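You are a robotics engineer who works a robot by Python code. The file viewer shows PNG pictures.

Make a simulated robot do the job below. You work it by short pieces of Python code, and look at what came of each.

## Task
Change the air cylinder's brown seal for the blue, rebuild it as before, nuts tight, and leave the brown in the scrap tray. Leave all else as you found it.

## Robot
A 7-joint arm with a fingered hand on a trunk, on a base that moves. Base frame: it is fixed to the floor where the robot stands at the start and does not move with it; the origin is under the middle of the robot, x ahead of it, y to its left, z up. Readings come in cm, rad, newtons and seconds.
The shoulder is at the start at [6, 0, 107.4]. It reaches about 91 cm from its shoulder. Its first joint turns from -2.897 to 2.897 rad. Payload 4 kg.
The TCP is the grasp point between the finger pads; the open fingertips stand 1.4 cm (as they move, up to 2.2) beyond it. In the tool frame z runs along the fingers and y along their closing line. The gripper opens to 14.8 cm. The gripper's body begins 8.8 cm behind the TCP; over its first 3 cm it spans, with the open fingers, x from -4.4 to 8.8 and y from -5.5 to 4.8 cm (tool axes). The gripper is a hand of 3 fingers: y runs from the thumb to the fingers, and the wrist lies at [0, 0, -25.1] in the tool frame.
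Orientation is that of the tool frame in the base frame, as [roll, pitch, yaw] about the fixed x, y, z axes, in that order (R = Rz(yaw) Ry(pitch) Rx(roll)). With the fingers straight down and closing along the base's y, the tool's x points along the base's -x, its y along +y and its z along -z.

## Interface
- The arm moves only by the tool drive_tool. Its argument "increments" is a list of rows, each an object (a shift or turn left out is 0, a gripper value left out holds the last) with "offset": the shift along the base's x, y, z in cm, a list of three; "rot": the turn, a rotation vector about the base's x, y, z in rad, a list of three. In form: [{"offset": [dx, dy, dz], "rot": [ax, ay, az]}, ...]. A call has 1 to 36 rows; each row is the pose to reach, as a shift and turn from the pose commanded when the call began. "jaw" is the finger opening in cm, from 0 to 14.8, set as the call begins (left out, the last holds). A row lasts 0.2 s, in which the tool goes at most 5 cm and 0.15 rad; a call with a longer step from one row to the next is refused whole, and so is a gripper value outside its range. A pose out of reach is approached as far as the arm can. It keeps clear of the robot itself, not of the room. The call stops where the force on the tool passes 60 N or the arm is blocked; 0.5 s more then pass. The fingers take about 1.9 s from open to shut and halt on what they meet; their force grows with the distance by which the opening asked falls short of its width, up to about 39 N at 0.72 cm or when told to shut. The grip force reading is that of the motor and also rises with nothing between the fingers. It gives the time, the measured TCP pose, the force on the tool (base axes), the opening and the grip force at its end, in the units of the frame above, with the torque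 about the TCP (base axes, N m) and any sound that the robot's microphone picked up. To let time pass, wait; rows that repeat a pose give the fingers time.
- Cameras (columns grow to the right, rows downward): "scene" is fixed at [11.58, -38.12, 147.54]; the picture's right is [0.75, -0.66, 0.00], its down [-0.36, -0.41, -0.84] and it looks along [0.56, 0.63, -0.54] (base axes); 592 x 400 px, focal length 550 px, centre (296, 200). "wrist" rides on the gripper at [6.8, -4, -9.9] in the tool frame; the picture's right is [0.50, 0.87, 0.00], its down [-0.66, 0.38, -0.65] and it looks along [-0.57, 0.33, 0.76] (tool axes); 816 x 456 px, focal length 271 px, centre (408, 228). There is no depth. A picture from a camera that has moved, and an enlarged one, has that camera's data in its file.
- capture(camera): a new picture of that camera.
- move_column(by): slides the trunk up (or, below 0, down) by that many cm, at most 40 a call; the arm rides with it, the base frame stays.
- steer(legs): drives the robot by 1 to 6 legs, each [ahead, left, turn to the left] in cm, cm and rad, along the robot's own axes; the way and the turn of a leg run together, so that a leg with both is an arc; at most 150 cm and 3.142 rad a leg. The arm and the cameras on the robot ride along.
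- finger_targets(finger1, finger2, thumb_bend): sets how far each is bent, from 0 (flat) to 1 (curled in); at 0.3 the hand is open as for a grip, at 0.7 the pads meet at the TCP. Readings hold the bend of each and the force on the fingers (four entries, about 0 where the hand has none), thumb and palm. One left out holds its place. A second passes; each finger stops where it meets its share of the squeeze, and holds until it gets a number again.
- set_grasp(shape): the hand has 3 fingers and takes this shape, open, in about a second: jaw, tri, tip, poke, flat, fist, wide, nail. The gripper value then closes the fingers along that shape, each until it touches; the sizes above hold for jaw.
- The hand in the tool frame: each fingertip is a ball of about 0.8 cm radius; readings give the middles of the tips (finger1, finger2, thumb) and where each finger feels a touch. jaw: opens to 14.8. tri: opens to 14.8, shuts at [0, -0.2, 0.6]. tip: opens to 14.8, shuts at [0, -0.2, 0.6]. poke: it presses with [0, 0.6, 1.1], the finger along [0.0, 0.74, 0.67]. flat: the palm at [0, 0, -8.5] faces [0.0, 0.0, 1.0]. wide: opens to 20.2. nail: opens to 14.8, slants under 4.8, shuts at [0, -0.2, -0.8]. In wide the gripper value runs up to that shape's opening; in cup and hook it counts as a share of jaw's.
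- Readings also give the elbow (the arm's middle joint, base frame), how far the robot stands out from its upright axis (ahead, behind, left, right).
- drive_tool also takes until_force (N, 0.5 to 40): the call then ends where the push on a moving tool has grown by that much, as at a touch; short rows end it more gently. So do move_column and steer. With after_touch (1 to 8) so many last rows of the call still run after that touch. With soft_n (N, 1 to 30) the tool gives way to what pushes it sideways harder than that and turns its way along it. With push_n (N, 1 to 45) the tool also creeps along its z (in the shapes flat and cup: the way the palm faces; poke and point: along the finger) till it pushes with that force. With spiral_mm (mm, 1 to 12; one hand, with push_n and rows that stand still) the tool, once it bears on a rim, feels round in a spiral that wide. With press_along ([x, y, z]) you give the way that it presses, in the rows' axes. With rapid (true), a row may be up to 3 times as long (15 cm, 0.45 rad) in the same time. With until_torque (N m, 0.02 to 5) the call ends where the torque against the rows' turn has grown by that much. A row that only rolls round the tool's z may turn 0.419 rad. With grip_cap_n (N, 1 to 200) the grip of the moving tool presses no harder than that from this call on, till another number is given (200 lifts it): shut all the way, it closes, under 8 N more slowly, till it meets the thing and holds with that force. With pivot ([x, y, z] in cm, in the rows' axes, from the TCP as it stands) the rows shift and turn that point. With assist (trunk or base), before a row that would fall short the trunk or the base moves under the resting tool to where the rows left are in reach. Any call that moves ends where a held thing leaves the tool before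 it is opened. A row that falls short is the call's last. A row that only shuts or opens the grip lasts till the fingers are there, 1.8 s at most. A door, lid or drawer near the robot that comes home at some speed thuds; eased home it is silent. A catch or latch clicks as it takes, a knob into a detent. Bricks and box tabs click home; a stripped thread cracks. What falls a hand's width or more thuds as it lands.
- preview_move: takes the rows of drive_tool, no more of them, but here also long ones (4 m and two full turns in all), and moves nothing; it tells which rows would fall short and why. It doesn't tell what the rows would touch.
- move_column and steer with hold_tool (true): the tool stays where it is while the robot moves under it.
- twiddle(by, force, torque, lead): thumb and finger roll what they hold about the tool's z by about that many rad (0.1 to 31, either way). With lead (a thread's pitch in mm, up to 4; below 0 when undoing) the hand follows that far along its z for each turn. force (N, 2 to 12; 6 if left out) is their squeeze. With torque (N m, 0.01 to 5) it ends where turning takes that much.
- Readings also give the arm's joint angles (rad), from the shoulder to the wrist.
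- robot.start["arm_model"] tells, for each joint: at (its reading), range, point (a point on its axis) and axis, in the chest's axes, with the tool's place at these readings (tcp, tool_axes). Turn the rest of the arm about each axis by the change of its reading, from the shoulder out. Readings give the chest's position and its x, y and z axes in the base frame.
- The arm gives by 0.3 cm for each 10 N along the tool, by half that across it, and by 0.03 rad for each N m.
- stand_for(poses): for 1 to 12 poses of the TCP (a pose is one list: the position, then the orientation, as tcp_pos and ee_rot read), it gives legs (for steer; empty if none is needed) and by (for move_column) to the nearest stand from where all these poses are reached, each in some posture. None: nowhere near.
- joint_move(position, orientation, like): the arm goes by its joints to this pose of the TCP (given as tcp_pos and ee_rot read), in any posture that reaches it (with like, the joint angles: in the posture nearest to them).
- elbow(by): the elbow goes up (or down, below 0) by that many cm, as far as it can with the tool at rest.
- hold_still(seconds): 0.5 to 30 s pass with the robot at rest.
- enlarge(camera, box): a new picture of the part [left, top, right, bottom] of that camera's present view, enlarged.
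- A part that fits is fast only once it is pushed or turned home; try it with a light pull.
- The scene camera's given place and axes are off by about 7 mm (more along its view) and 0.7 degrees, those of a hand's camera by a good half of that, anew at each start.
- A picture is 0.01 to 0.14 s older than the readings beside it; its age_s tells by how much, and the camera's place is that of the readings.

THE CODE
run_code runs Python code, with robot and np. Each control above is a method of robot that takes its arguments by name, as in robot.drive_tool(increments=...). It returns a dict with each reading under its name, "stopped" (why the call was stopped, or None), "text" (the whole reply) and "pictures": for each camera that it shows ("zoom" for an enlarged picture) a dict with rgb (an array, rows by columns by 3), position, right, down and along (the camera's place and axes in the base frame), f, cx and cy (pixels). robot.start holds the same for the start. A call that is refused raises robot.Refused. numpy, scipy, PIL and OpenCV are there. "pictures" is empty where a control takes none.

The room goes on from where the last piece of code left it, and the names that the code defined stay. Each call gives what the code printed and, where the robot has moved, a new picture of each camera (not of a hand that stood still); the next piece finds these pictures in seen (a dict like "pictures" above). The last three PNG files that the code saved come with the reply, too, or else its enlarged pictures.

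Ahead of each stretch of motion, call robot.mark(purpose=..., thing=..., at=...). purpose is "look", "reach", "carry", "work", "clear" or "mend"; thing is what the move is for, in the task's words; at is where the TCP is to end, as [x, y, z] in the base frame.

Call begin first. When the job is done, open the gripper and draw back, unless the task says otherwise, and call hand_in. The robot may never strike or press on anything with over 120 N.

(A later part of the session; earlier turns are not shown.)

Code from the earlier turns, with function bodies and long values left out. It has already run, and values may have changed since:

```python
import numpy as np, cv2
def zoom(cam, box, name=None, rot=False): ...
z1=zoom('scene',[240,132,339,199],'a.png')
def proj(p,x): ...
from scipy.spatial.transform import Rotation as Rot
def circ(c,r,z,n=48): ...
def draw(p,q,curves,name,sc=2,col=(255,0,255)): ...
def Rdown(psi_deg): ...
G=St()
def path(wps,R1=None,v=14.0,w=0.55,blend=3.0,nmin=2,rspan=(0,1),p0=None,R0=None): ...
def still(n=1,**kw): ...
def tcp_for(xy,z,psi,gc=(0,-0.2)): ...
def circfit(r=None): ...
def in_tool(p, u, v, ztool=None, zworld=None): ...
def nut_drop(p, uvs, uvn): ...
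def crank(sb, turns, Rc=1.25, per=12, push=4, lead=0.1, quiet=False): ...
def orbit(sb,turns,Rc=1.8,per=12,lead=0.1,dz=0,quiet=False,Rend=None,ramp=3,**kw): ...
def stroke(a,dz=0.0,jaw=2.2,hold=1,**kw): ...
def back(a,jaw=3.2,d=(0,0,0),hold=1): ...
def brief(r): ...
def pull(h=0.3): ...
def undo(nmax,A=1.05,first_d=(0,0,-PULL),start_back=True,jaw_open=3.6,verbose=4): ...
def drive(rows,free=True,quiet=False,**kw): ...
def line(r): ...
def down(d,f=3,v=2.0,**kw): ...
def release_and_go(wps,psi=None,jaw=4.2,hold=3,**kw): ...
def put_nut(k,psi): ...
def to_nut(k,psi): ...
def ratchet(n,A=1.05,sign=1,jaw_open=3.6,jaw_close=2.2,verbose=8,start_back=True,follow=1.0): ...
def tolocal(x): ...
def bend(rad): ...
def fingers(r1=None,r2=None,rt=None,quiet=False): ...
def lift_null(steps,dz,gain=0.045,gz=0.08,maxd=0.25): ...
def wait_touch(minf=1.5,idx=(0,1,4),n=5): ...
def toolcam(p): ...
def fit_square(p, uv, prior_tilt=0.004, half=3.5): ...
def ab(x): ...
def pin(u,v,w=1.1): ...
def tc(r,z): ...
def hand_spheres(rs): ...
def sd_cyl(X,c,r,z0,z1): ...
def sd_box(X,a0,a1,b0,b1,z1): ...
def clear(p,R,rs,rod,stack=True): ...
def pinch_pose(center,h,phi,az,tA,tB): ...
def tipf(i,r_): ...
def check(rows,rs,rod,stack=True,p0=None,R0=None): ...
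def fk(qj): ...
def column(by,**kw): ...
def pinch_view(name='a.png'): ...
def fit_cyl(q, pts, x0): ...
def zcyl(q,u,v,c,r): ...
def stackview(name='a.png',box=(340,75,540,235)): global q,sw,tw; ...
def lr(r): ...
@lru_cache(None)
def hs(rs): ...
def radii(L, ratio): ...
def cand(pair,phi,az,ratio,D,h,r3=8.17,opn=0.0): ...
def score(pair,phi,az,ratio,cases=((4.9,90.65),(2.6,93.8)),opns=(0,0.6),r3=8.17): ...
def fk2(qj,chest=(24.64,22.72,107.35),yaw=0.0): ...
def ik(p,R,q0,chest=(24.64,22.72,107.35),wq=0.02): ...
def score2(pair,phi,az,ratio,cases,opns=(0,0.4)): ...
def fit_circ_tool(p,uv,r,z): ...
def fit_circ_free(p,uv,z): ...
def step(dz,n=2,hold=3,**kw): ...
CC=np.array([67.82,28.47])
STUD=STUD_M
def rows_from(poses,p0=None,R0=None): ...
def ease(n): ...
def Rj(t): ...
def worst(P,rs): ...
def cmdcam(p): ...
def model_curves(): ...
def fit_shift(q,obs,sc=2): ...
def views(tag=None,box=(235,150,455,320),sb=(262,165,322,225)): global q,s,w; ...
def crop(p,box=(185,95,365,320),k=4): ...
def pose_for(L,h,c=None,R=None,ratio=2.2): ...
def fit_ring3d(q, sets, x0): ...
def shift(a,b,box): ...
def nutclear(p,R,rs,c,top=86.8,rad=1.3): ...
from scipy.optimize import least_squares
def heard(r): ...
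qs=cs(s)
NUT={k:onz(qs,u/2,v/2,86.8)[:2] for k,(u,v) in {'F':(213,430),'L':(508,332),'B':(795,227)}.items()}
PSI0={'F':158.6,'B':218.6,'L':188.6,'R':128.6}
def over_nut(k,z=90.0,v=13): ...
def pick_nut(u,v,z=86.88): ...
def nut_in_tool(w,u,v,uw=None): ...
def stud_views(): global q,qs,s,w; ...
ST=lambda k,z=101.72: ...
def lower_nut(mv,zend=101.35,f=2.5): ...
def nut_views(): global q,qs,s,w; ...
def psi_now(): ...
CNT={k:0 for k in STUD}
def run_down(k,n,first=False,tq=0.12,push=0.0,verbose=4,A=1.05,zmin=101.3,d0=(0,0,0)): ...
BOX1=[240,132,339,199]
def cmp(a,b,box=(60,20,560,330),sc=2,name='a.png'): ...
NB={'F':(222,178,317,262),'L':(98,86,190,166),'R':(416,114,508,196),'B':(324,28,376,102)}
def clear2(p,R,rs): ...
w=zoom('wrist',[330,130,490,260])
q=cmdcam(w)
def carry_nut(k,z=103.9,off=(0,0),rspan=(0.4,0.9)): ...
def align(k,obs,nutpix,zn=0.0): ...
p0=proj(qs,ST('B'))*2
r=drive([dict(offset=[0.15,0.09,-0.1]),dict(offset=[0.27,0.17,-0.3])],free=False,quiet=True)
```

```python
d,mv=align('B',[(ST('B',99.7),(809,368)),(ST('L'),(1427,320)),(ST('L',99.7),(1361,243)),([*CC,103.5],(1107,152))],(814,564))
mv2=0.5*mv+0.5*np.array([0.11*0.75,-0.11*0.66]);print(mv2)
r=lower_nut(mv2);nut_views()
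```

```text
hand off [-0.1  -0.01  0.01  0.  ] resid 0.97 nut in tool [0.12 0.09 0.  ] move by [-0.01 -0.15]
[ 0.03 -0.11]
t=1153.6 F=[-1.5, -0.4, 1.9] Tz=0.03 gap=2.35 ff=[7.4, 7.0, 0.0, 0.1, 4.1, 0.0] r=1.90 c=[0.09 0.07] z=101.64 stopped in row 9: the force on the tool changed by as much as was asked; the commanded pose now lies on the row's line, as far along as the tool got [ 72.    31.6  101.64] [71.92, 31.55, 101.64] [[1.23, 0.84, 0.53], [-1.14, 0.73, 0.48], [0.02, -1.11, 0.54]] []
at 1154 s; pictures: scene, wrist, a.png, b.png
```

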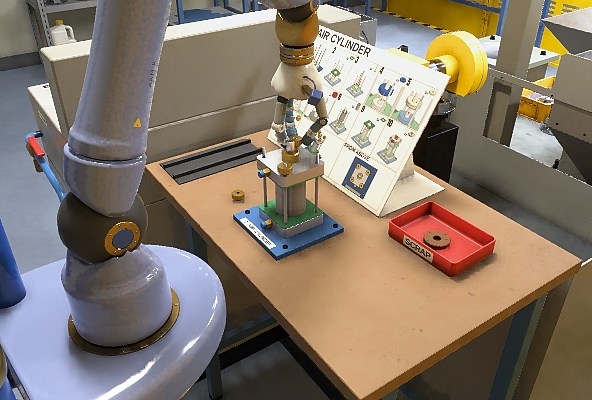

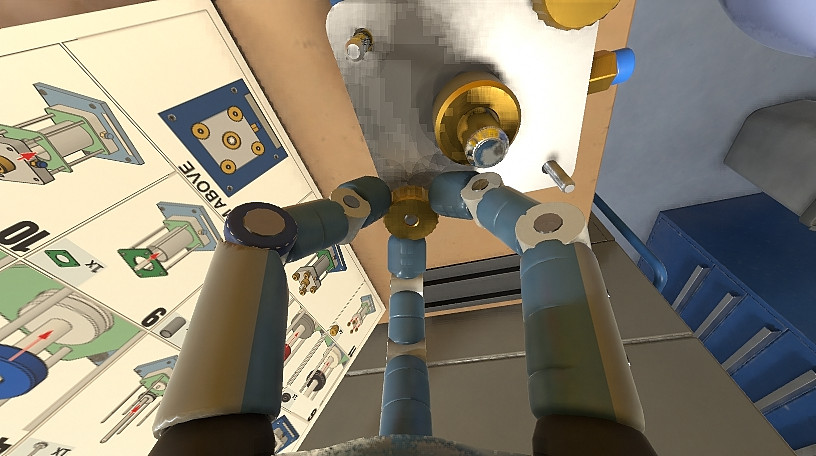

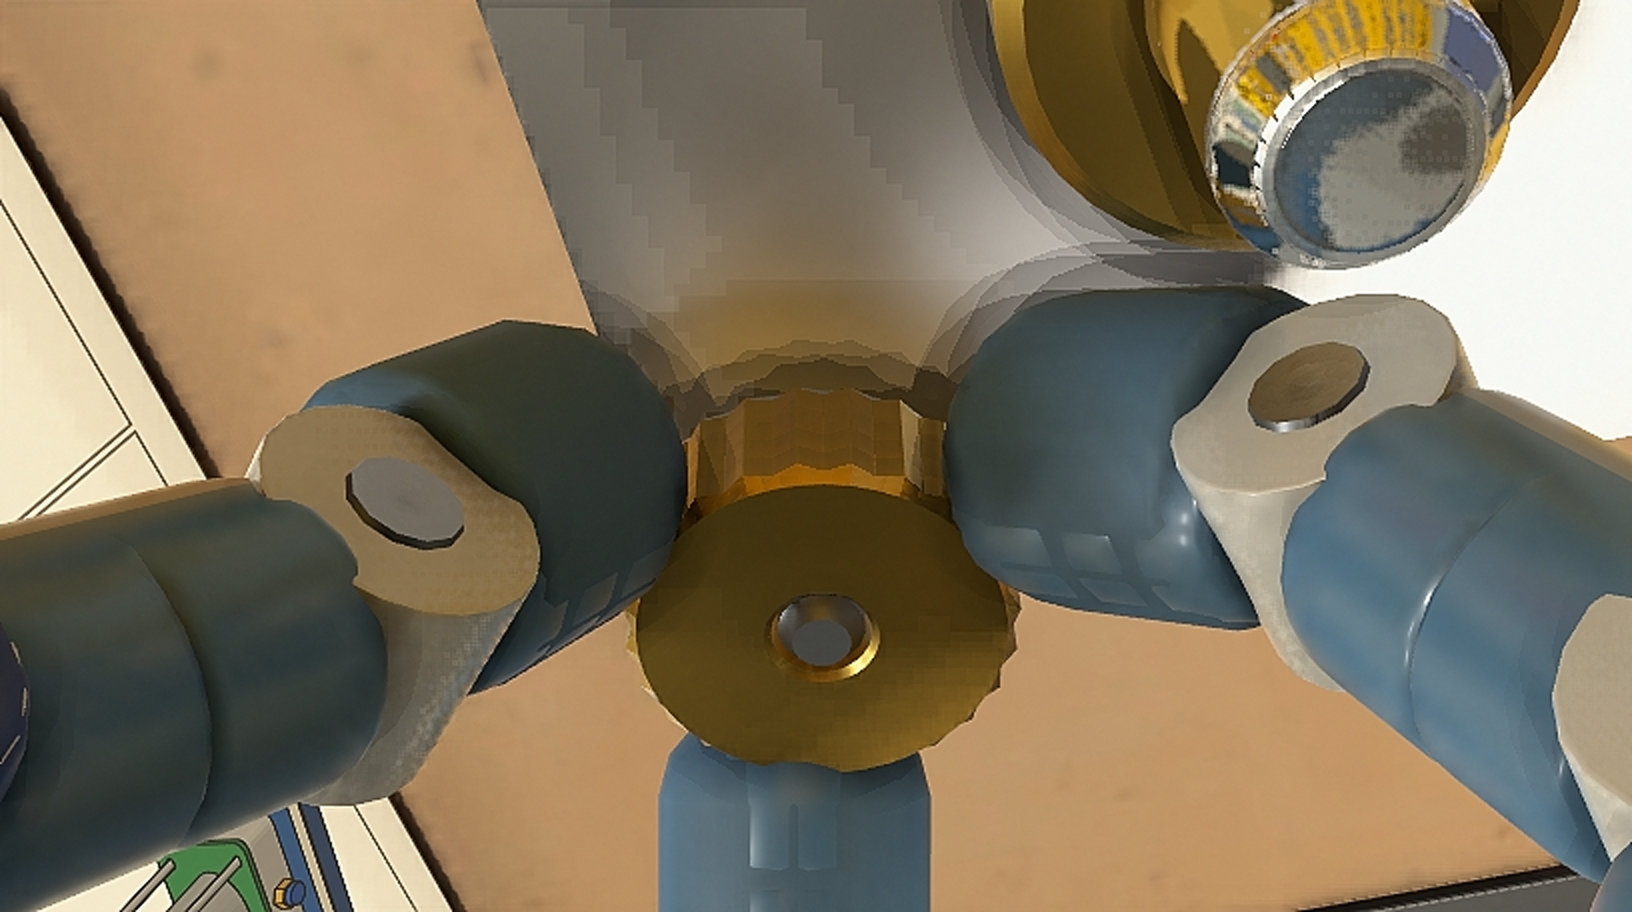

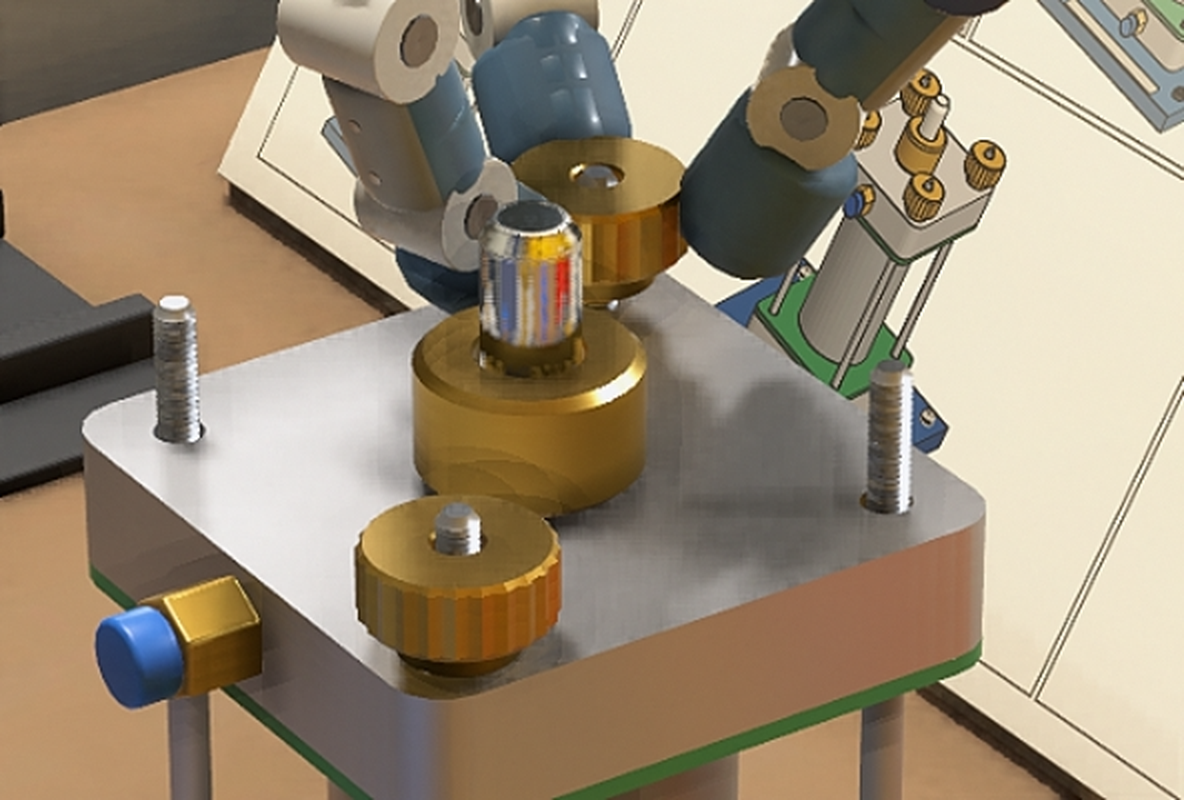

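```python
robot.mark(purpose='work',thing='nut',at=[float(G.p[0]),float(G.p[1]),101.3])
dcen=G.R.apply([0.12,0.09,0])
print(run_down('B',1,first=True,push=0.05,verbose=1))
print(run_down('B',23,d0=(dcen[0],dcen[1],0),verbose=4))
s=zoom('scene',BOX1);cmp(z1,s,name='b.png')
w=zoom('wrist',[330,130,490,260]);q=cmdcam(w);draw(w,q,[],'a.png',2)
```

```text
1 psi=158.4 t=1154.7 F=[-4.3, -0.3, 0.6] Tz=0.03 gap=2.38 ff=[10.6, 7.9, 0.0, 0.0, 7.9, 0.0] r=1.89 c=[0.2  0.04] z=101.59  []
done
2 psi=158.5 t=1159.6 F=[-3.3, 1.7, -0.1] Tz=-0.01 gap=2.75 ff=[26.1, 26.6, 0.1, 0.0, 26.9, 0.0] r=1.67 c=[ 0.05 -0.01] z=101.44  []
6 psi=158.4 t=1175.5 F=[-2.7, 1.1, -0.4] Tz=-0.01 gap=2.56 ff=[17.6, 16.3, 0.0, 0.0, 16.5, 0.1] r=1.76 c=[-0.05  0.09] z=101.6  []
10 psi=158.5 t=1190.7 F=[2.0, 1.7, -0.6] Tz=0.02 gap=2.64 ff=[16.9, 20.2, 0.0, 0.0, 18.3, 0.0] r=1.78 c=[-0.02 -0.01] z=101.4  []
14 psi=158.4 t=1207.5 F=[2.1, 2.0, 0.3] Tz=0.02 gap=2.61 ff=[20.1, 18.9, 0.0, 0.1, 18.7, 0.0] r=1.77 c=[ 0.   -0.08] z=101.23  []
18 psi=158.5 t=1224.5 F=[-1.6, -1.1, -0.5] Tz=0.05 gap=2.72 ff=[21.9, 22.1, 0.0, 0.1, 21.8, 0.1] r=1.80 c=[-0.08  0.04] z=101.17  []
22 psi=158.4 t=1239.2 F=[-0.1, 3.0, 0.7] Tz=0.03 gap=2.47 ff=[15.1, 15.1, 0.0, 0.0, 13.1, 0.1] r=1.78 c=[-0.14  0.07] z=101.09  []
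done
at 1247 s; pictures: scene, wrist, b.png, a.png
```

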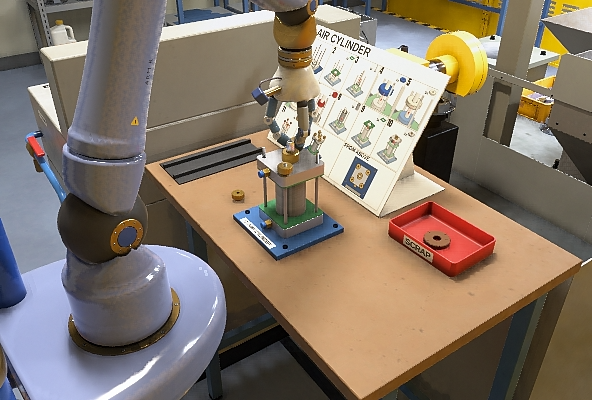

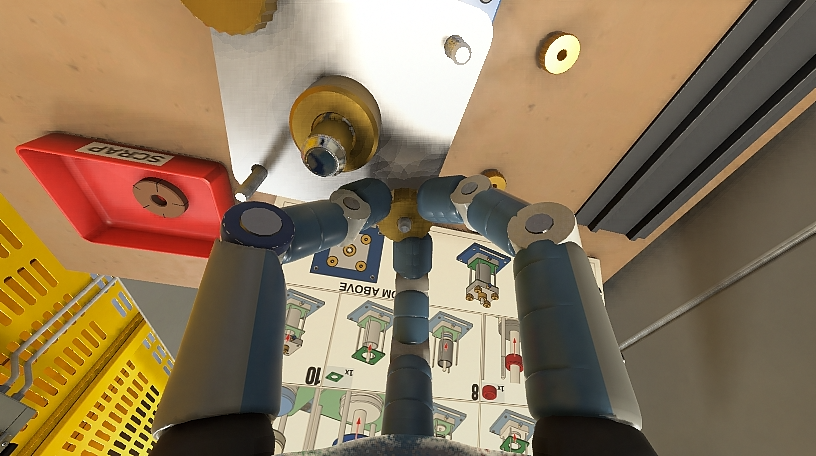

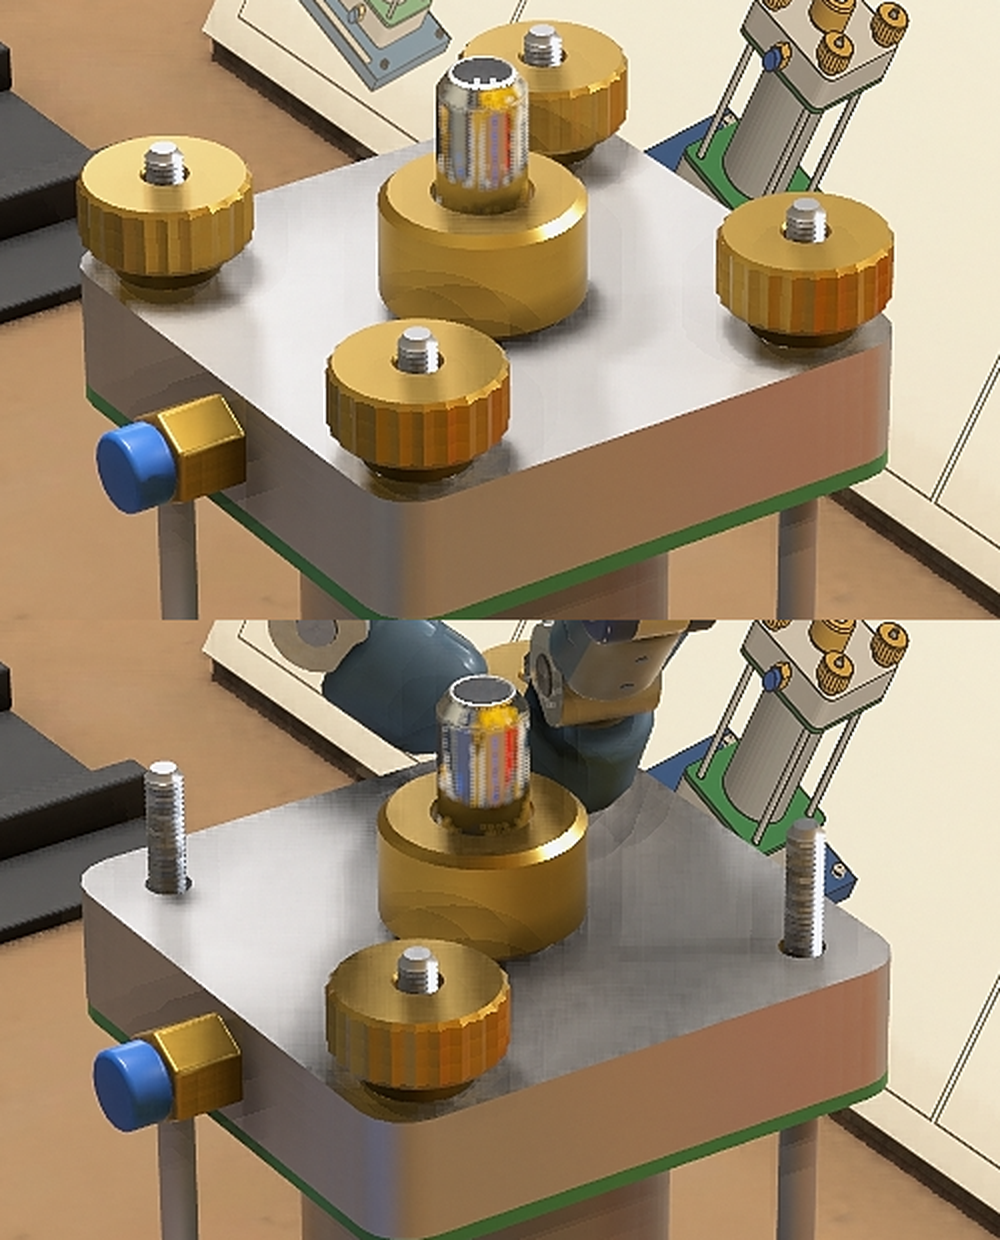

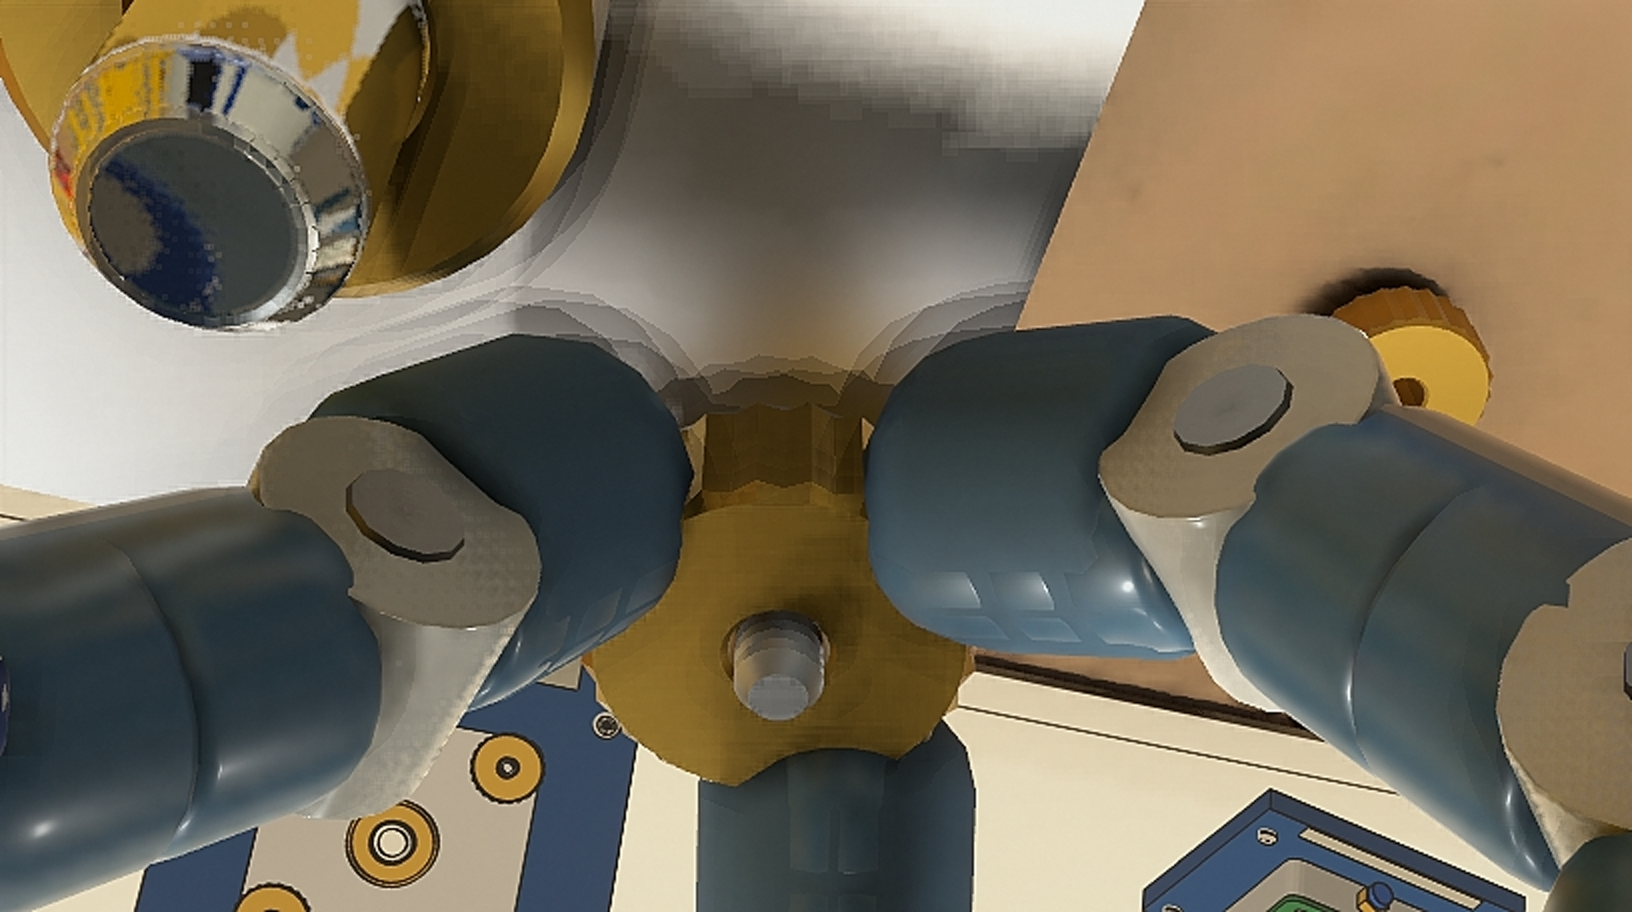

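```python
def swing_back(k,d=(0,0,0)):
    a=np.radians(PSI0[k]-psi_now());return back(-a,jaw=3.6,d=d)
r=swing_back('B',(0,0,0.12));print(brief(r),G.p)
s=zoom('scene',BOX1);cmp(z1,s,box=(230,10,420,130),sc=4,name='b.png')
print(shift(z1,s,(328,30,372,100)),shift(z1,s,(340,56,374,100)))
```

```text
t=1249.2 F=[0.6, -0.7, 0.2] Tz=-0.01 gap=3.63 ff=[0.0, 0.1, 0.1, 0.0, 0.0, 0.0] r=2.57 c=[-0.04 -0.01] z=101.27  [ 71.65  31.69 101.36]
(np.float64(-0.07), np.float64(-0.4), 0.854) (np.float64(0.04), np.float64(-1.07), 0.777)
at 1249 s; pictures: scene, wrist, b.png
```

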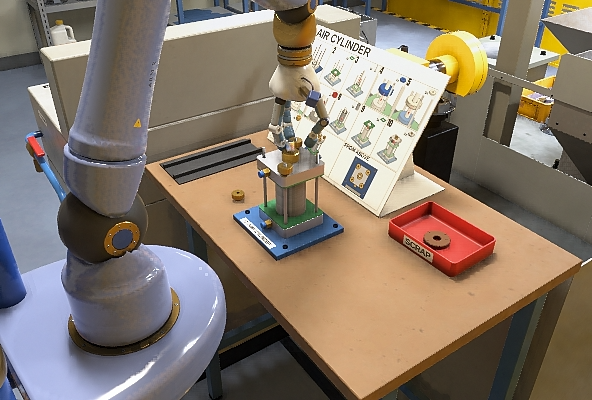

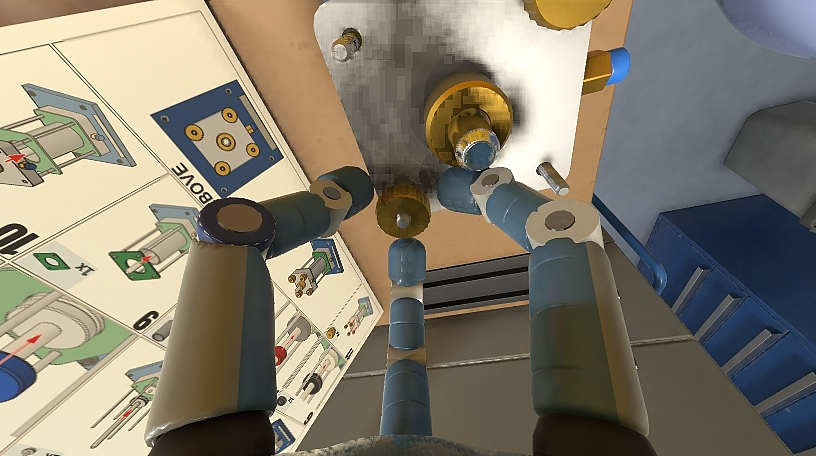

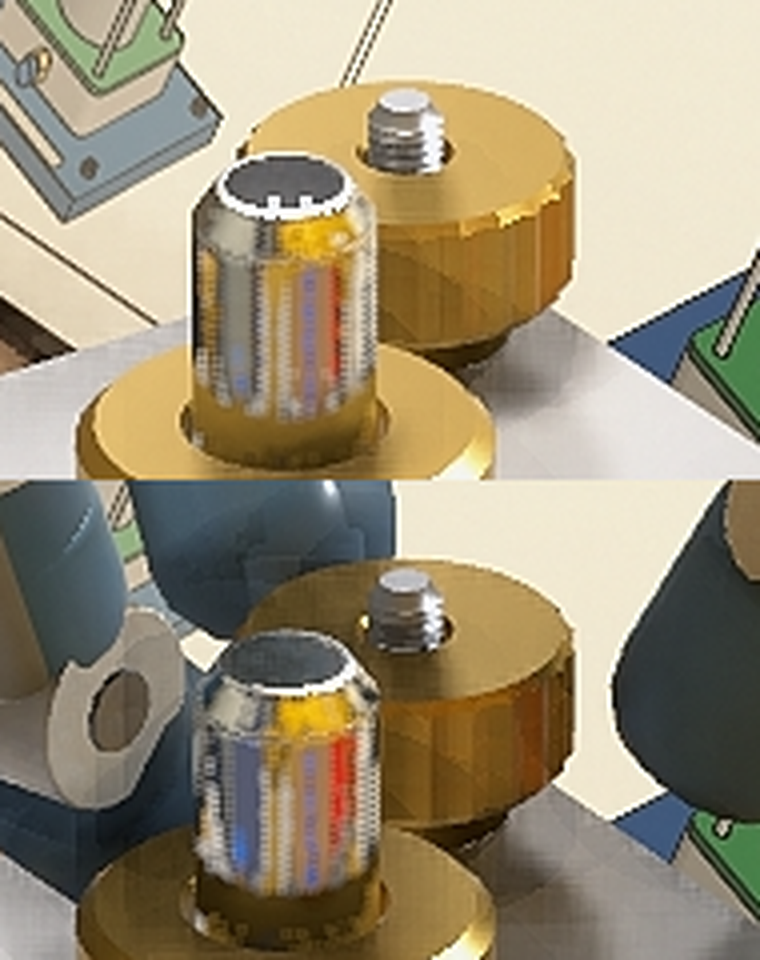

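```python
r=stroke(-1.05,0,jaw=2.2,until_torque=0.12);CNT['B']+=1;print(brief(r),heard(r))
robot.mark(purpose='clear',thing='nut',at=[float(G.p[0]),float(G.p[1]),105.6])
def over_nut(k,z=90.0,v=13,psi=None):
    robot.mark(purpose='reach',thing='nut',at=[float(NUT[k][0]),float(NUT[k][1]),86.9])
    p=G.p.copy()
    wps=[[p[0],p[1],106.6],[*NUT[k],106.0],[*NUT[k],z]]
    rows=path(wps,Rdown(psi or PSI0[k]),v=v,blend=[2.0,4],rspan=(0.15,0.85))
    poses=[(G.p+np.array(x['offset']),Rot.from_rotvec(x['rot'])*G.R) for x in rows]
    m=worst(poses[4:],(2.9,2.9,2.9));print(m)
    if min([v[0] for v in m.values()]+[9])<0.5: print('TOO CLOSE');return None
    return drive([dict(offset=[0,0,0])]+rows,jaw=4.2)
r=over_nut('L',psi=165)
w=zoom('wrist',[330,90,490,220]);q=cmdcam(w);draw(w,q,[circ(NUT['L'],1.25,86.8),circ(NUT['L'],0.33,86.8)],'a.png',2)
s=zoom('scene',BOX1);cmp(z1,s,name='b.png');print(shift(z1,s,(340,56,374,100)),shift(z1,s,NB['F']))
```

```text
t=1251.0 F=[2.7, 1.6, -0.2] Tz=0.03 gap=2.66 ff=[17.3, 16.9, 0.0, 0.0, 17.4, 0.0] r=1.65 c=[ 0.   -0.04] z=101.2  []
{'cyl': (2.63, 'f2l0')}
t=1255.1 p=[65.73, 42.92, 89.8] cmd=[65.67 42.88 89.97] rpy=[-179.8   -0.2  164.8] F=[-0.5, 0.6, -0.4] T=[0.02, -0.02, 0.0] gap=4.29 ff=[0.0, 0.0, 0.0, 0.0] tips=[[2.49, 1.48, 0.62], [-2.56, 1.56, 0.67], [-0.03, -2.94, 0.49]] j7=-0.675
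(np.float64(0.04), np.float64(-0.25), 0.834) (np.float64(-0.05), np.float64(0.07), 0.963)
at 1255 s; pictures: scene, wrist, a.png, b.png
```

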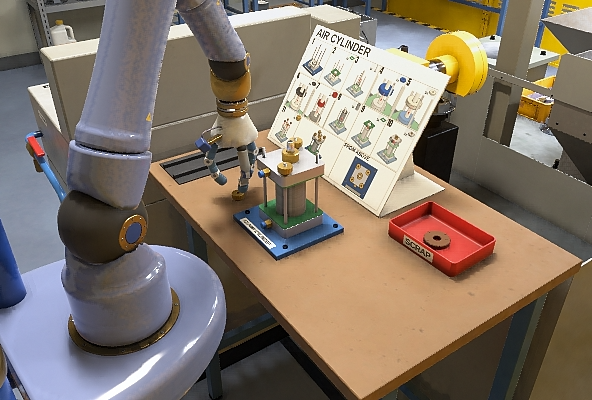

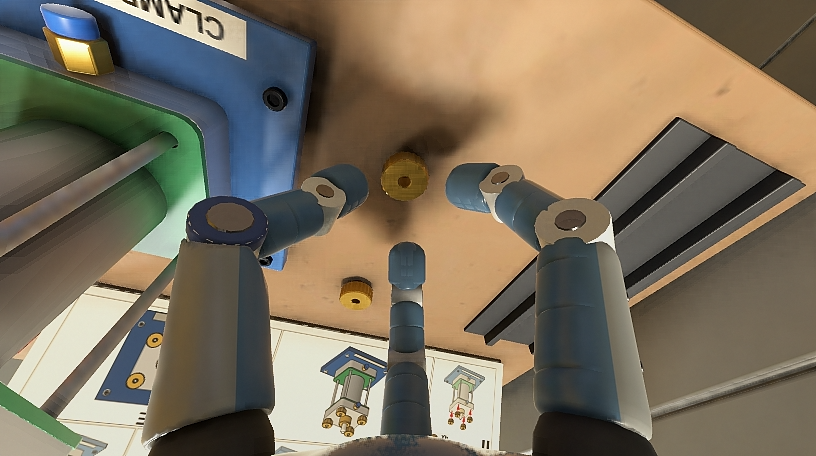

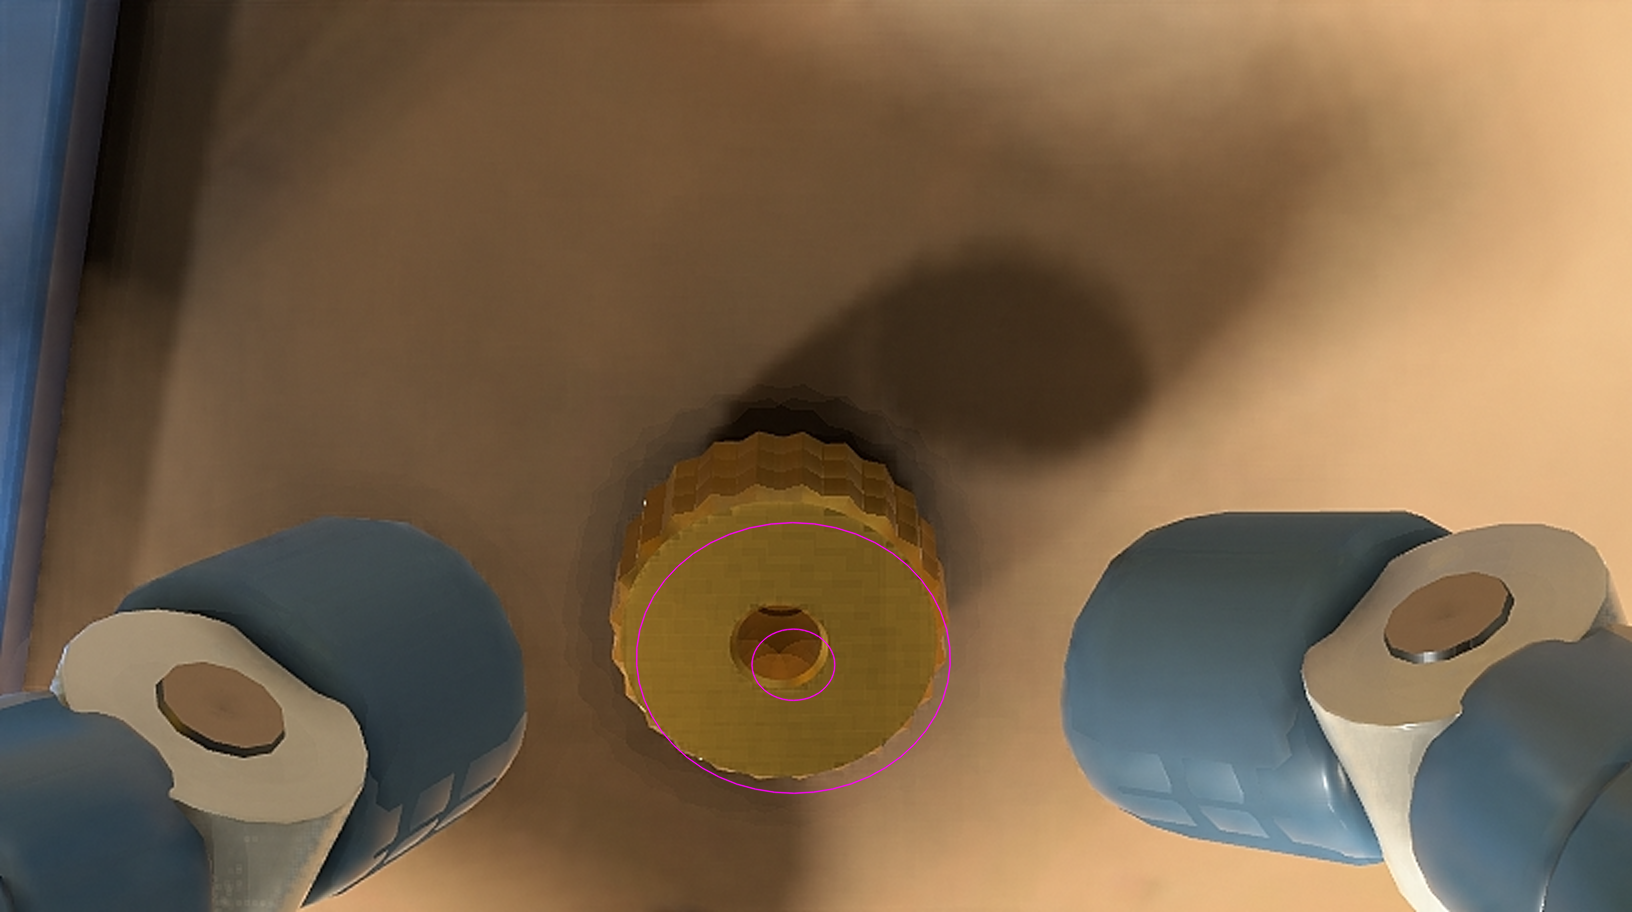

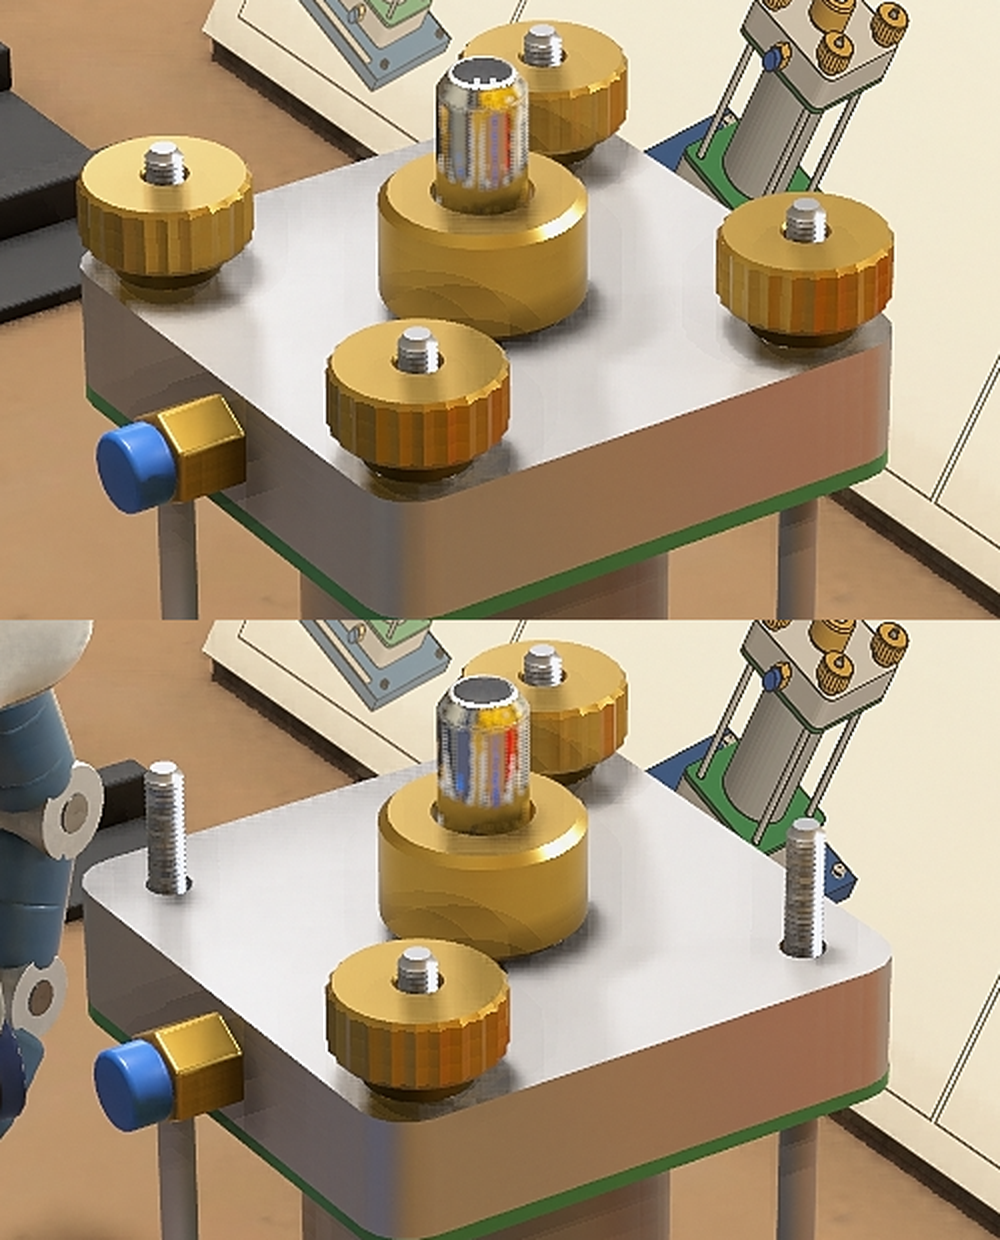

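```python
r=pick_nut(779,646)
if min(r['finger forces'][i] for i in (0,1,4))>3:
    r=carry_nut('L',z=103.75)
stud_views()
```

```text
nut at [65.52 42.72]
t=1256.7 F=[-0.7, -0.1, 0.3] Tz=0.01 gap=4.29 ff=[0.1, 0.1, 0.0, 0.0, 0.0, 0.1] r=2.95 c=[-0.06  0.  ] z=86.82 
t=1258.2 F=[0.4, -0.3, 0.5] Tz=-0.02 gap=2.66 ff=[18.5, 17.7, 0.1, 0.0, 18.4, 0.0] r=1.86 c=[0.07 0.  ] z=86.83  [[1.23, 0.76, 0.33], [-1.1, 0.7, 0.42], [0.07, -1.29, 0.48]]
{'rod': (1.25, 'f2l2'), 'cyl': (2.65, 'f2l2'), 'boss': (1.8, 'f2l2'), 'ties': (1.35, 'f1l2')}
t=1261.3 F=[0.1, -0.6, -0.6] Tz=0.0 gap=2.63 ff=[19.7, 16.8, 0.0, 0.1, 19.8, 0.1] r=1.82 c=[ 0.   -0.03] z=103.69  [ 64.72  32.37 103.74] [64.57, 32.46, 103.69]
at 1261 s; pictures: scene, wrist, a.png, b.png
```

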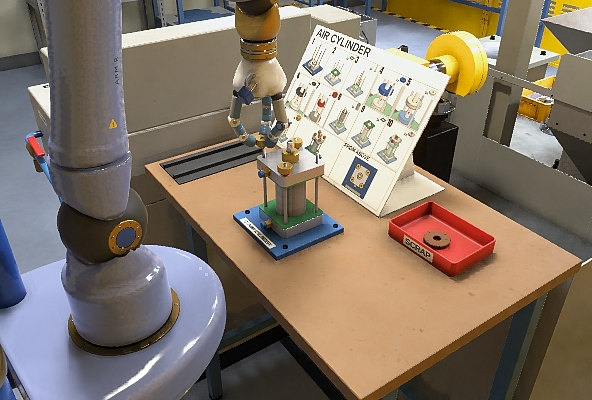

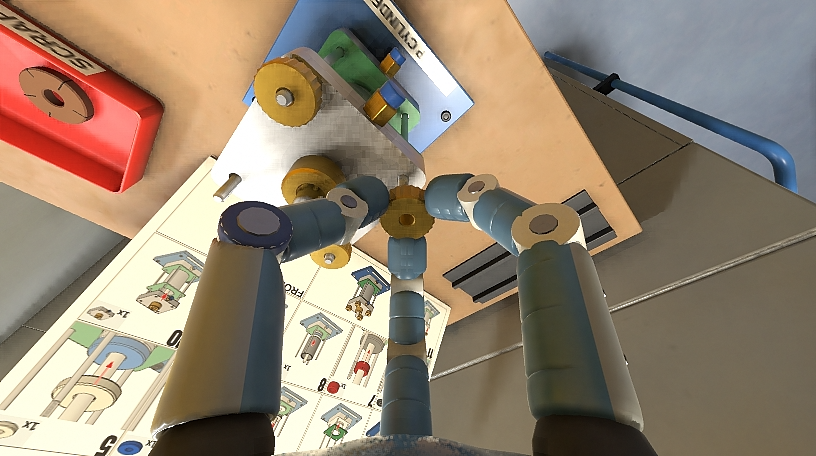

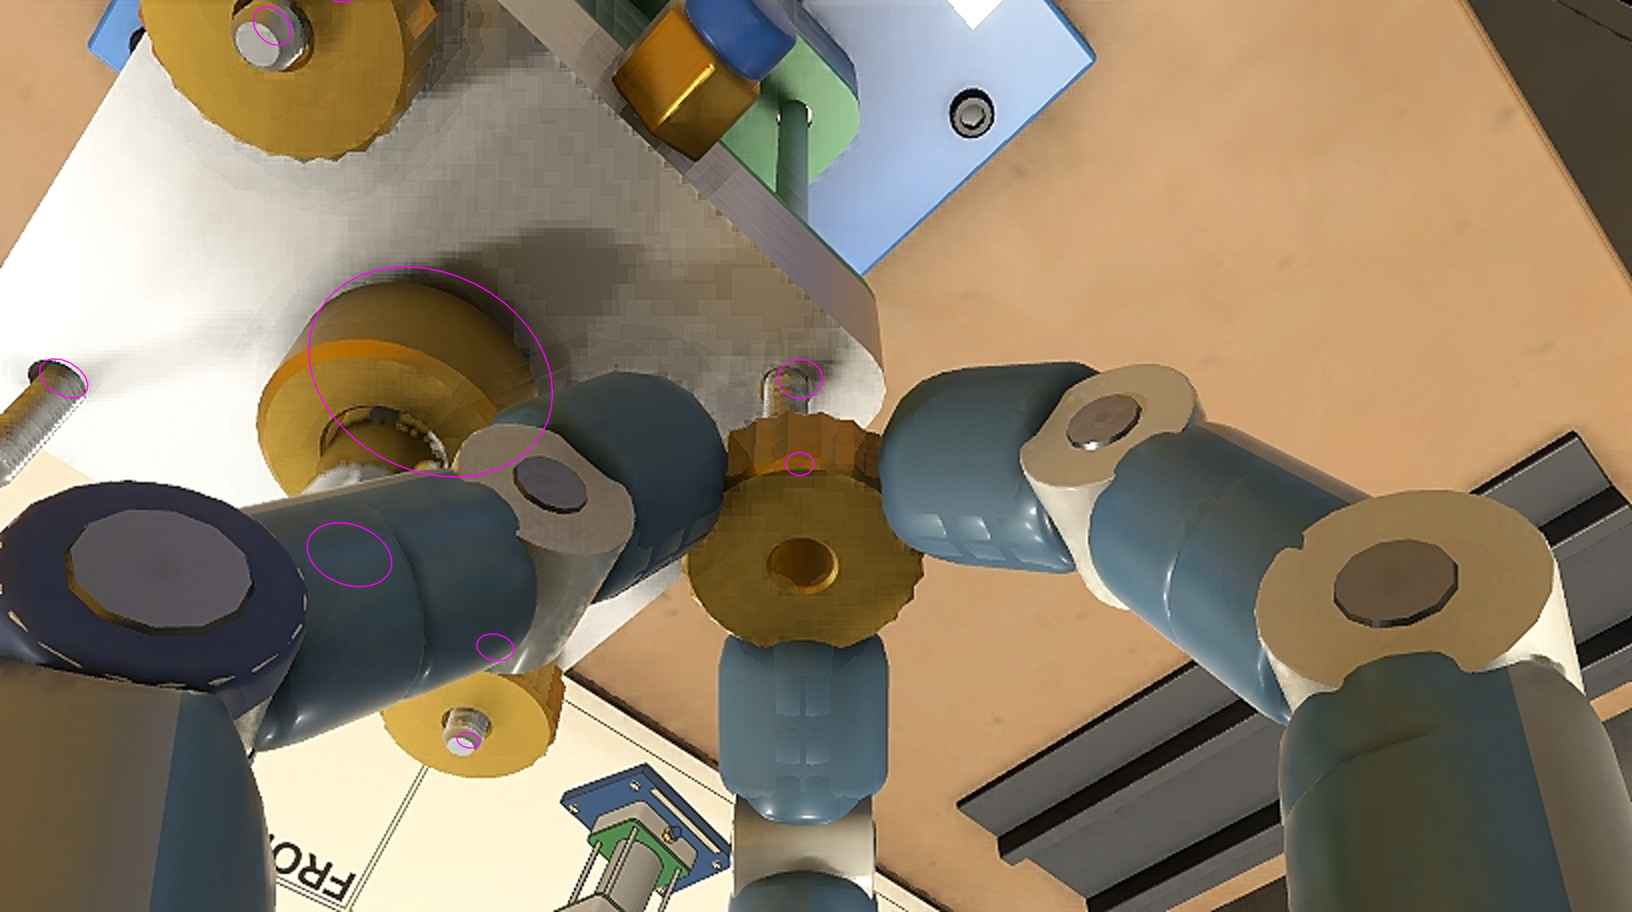

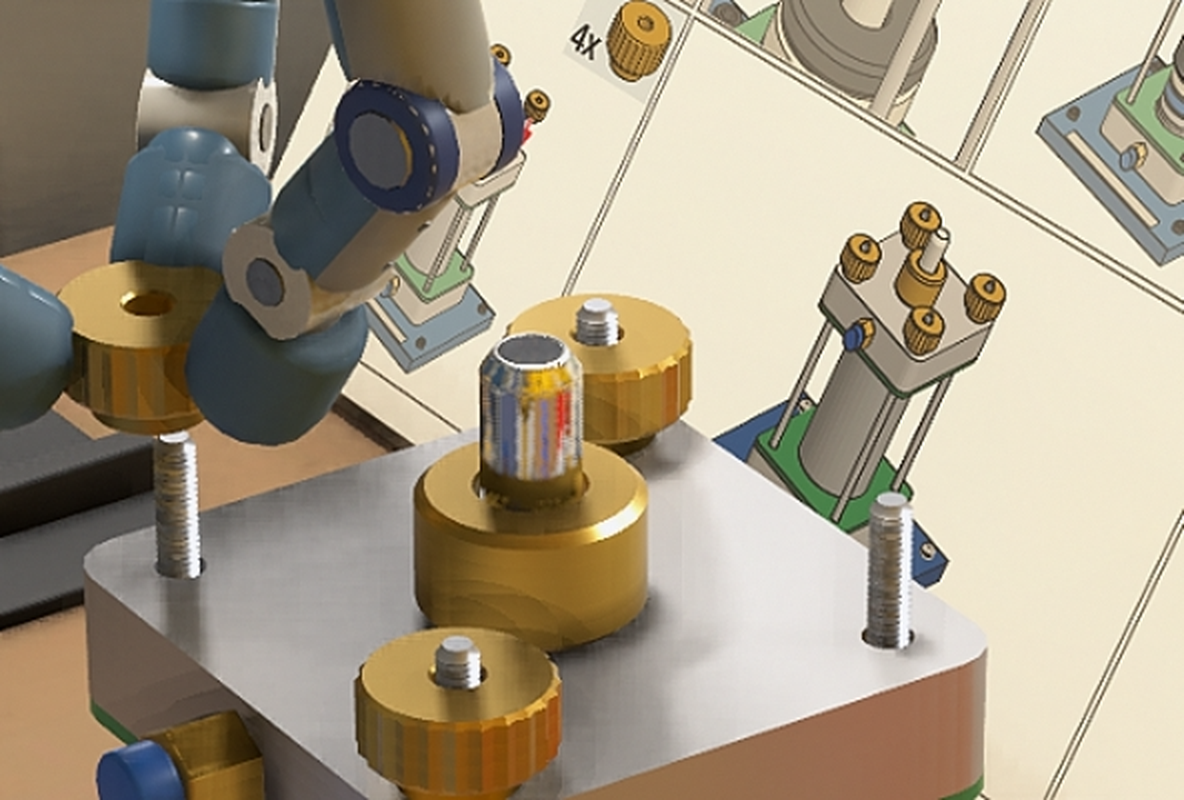

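```python
d,mv=align('L',[(ST('L',99.7),(786,388)),(ST('F'),(257,45)),(ST('B'),(462,745)),(ST('R',99.7),(57,383))],(803,565))
def scene_off(k,studpix,nutpix):
    p0=proj(qs,ST(k))*2;b=np.array(studpix)-p0;sc=qs['f']*2/np.dot(np.array(ST(k,103.8))-qs['position'],qs['along'])
    o=np.array(nutpix)-(proj(qs,ST(k,G.p[2]+d[2]))*2+b);print('scene: nut is',(o/sc).round(3),'right, down of the axis; wrist move along scene right',round(float(mv@np.array([0.75,-0.66])),3));return o/sc
o=scene_off('L',(173,436),(146,302))
e=np.array([0.75,-0.66]);mv2=mv+0.5*(-o[0]-mv@e)*e;print(mv2)
r=drive([dict(offset=[float(0.5*mv2[0]),float(0.5*mv2[1]),-0.05]),dict(offset=[float(0.9*mv2[0]),float(0.9*mv2[1]),-0.2])],free=False,quiet=True);print(brief(r),G.p,r['tcp_pos'])
stud_views()
```

```text
hand off [-0.24  0.04  0.06 -0.  ] resid 2.24 nut in tool [ 0.04 -0.01  0.  ] move by [ 0.31 -0.05]
scene: nut is [-0.29  0.05] right, down of the axis; wrist move along scene right 0.267
[ 0.32 -0.06]
t=1262.1 F=[-0.7, 0.0, -1.4] Tz=0.0 gap=2.62 ff=[20.6, 16.4, 0.0, 0.0, 20.3, 0.1] r=1.82 c=[ 0.   -0.03] z=103.48  [ 65.01  32.32 103.54] [64.87, 32.31, 103.48]
at 1262 s; pictures: scene, wrist, a.png, b.png
```

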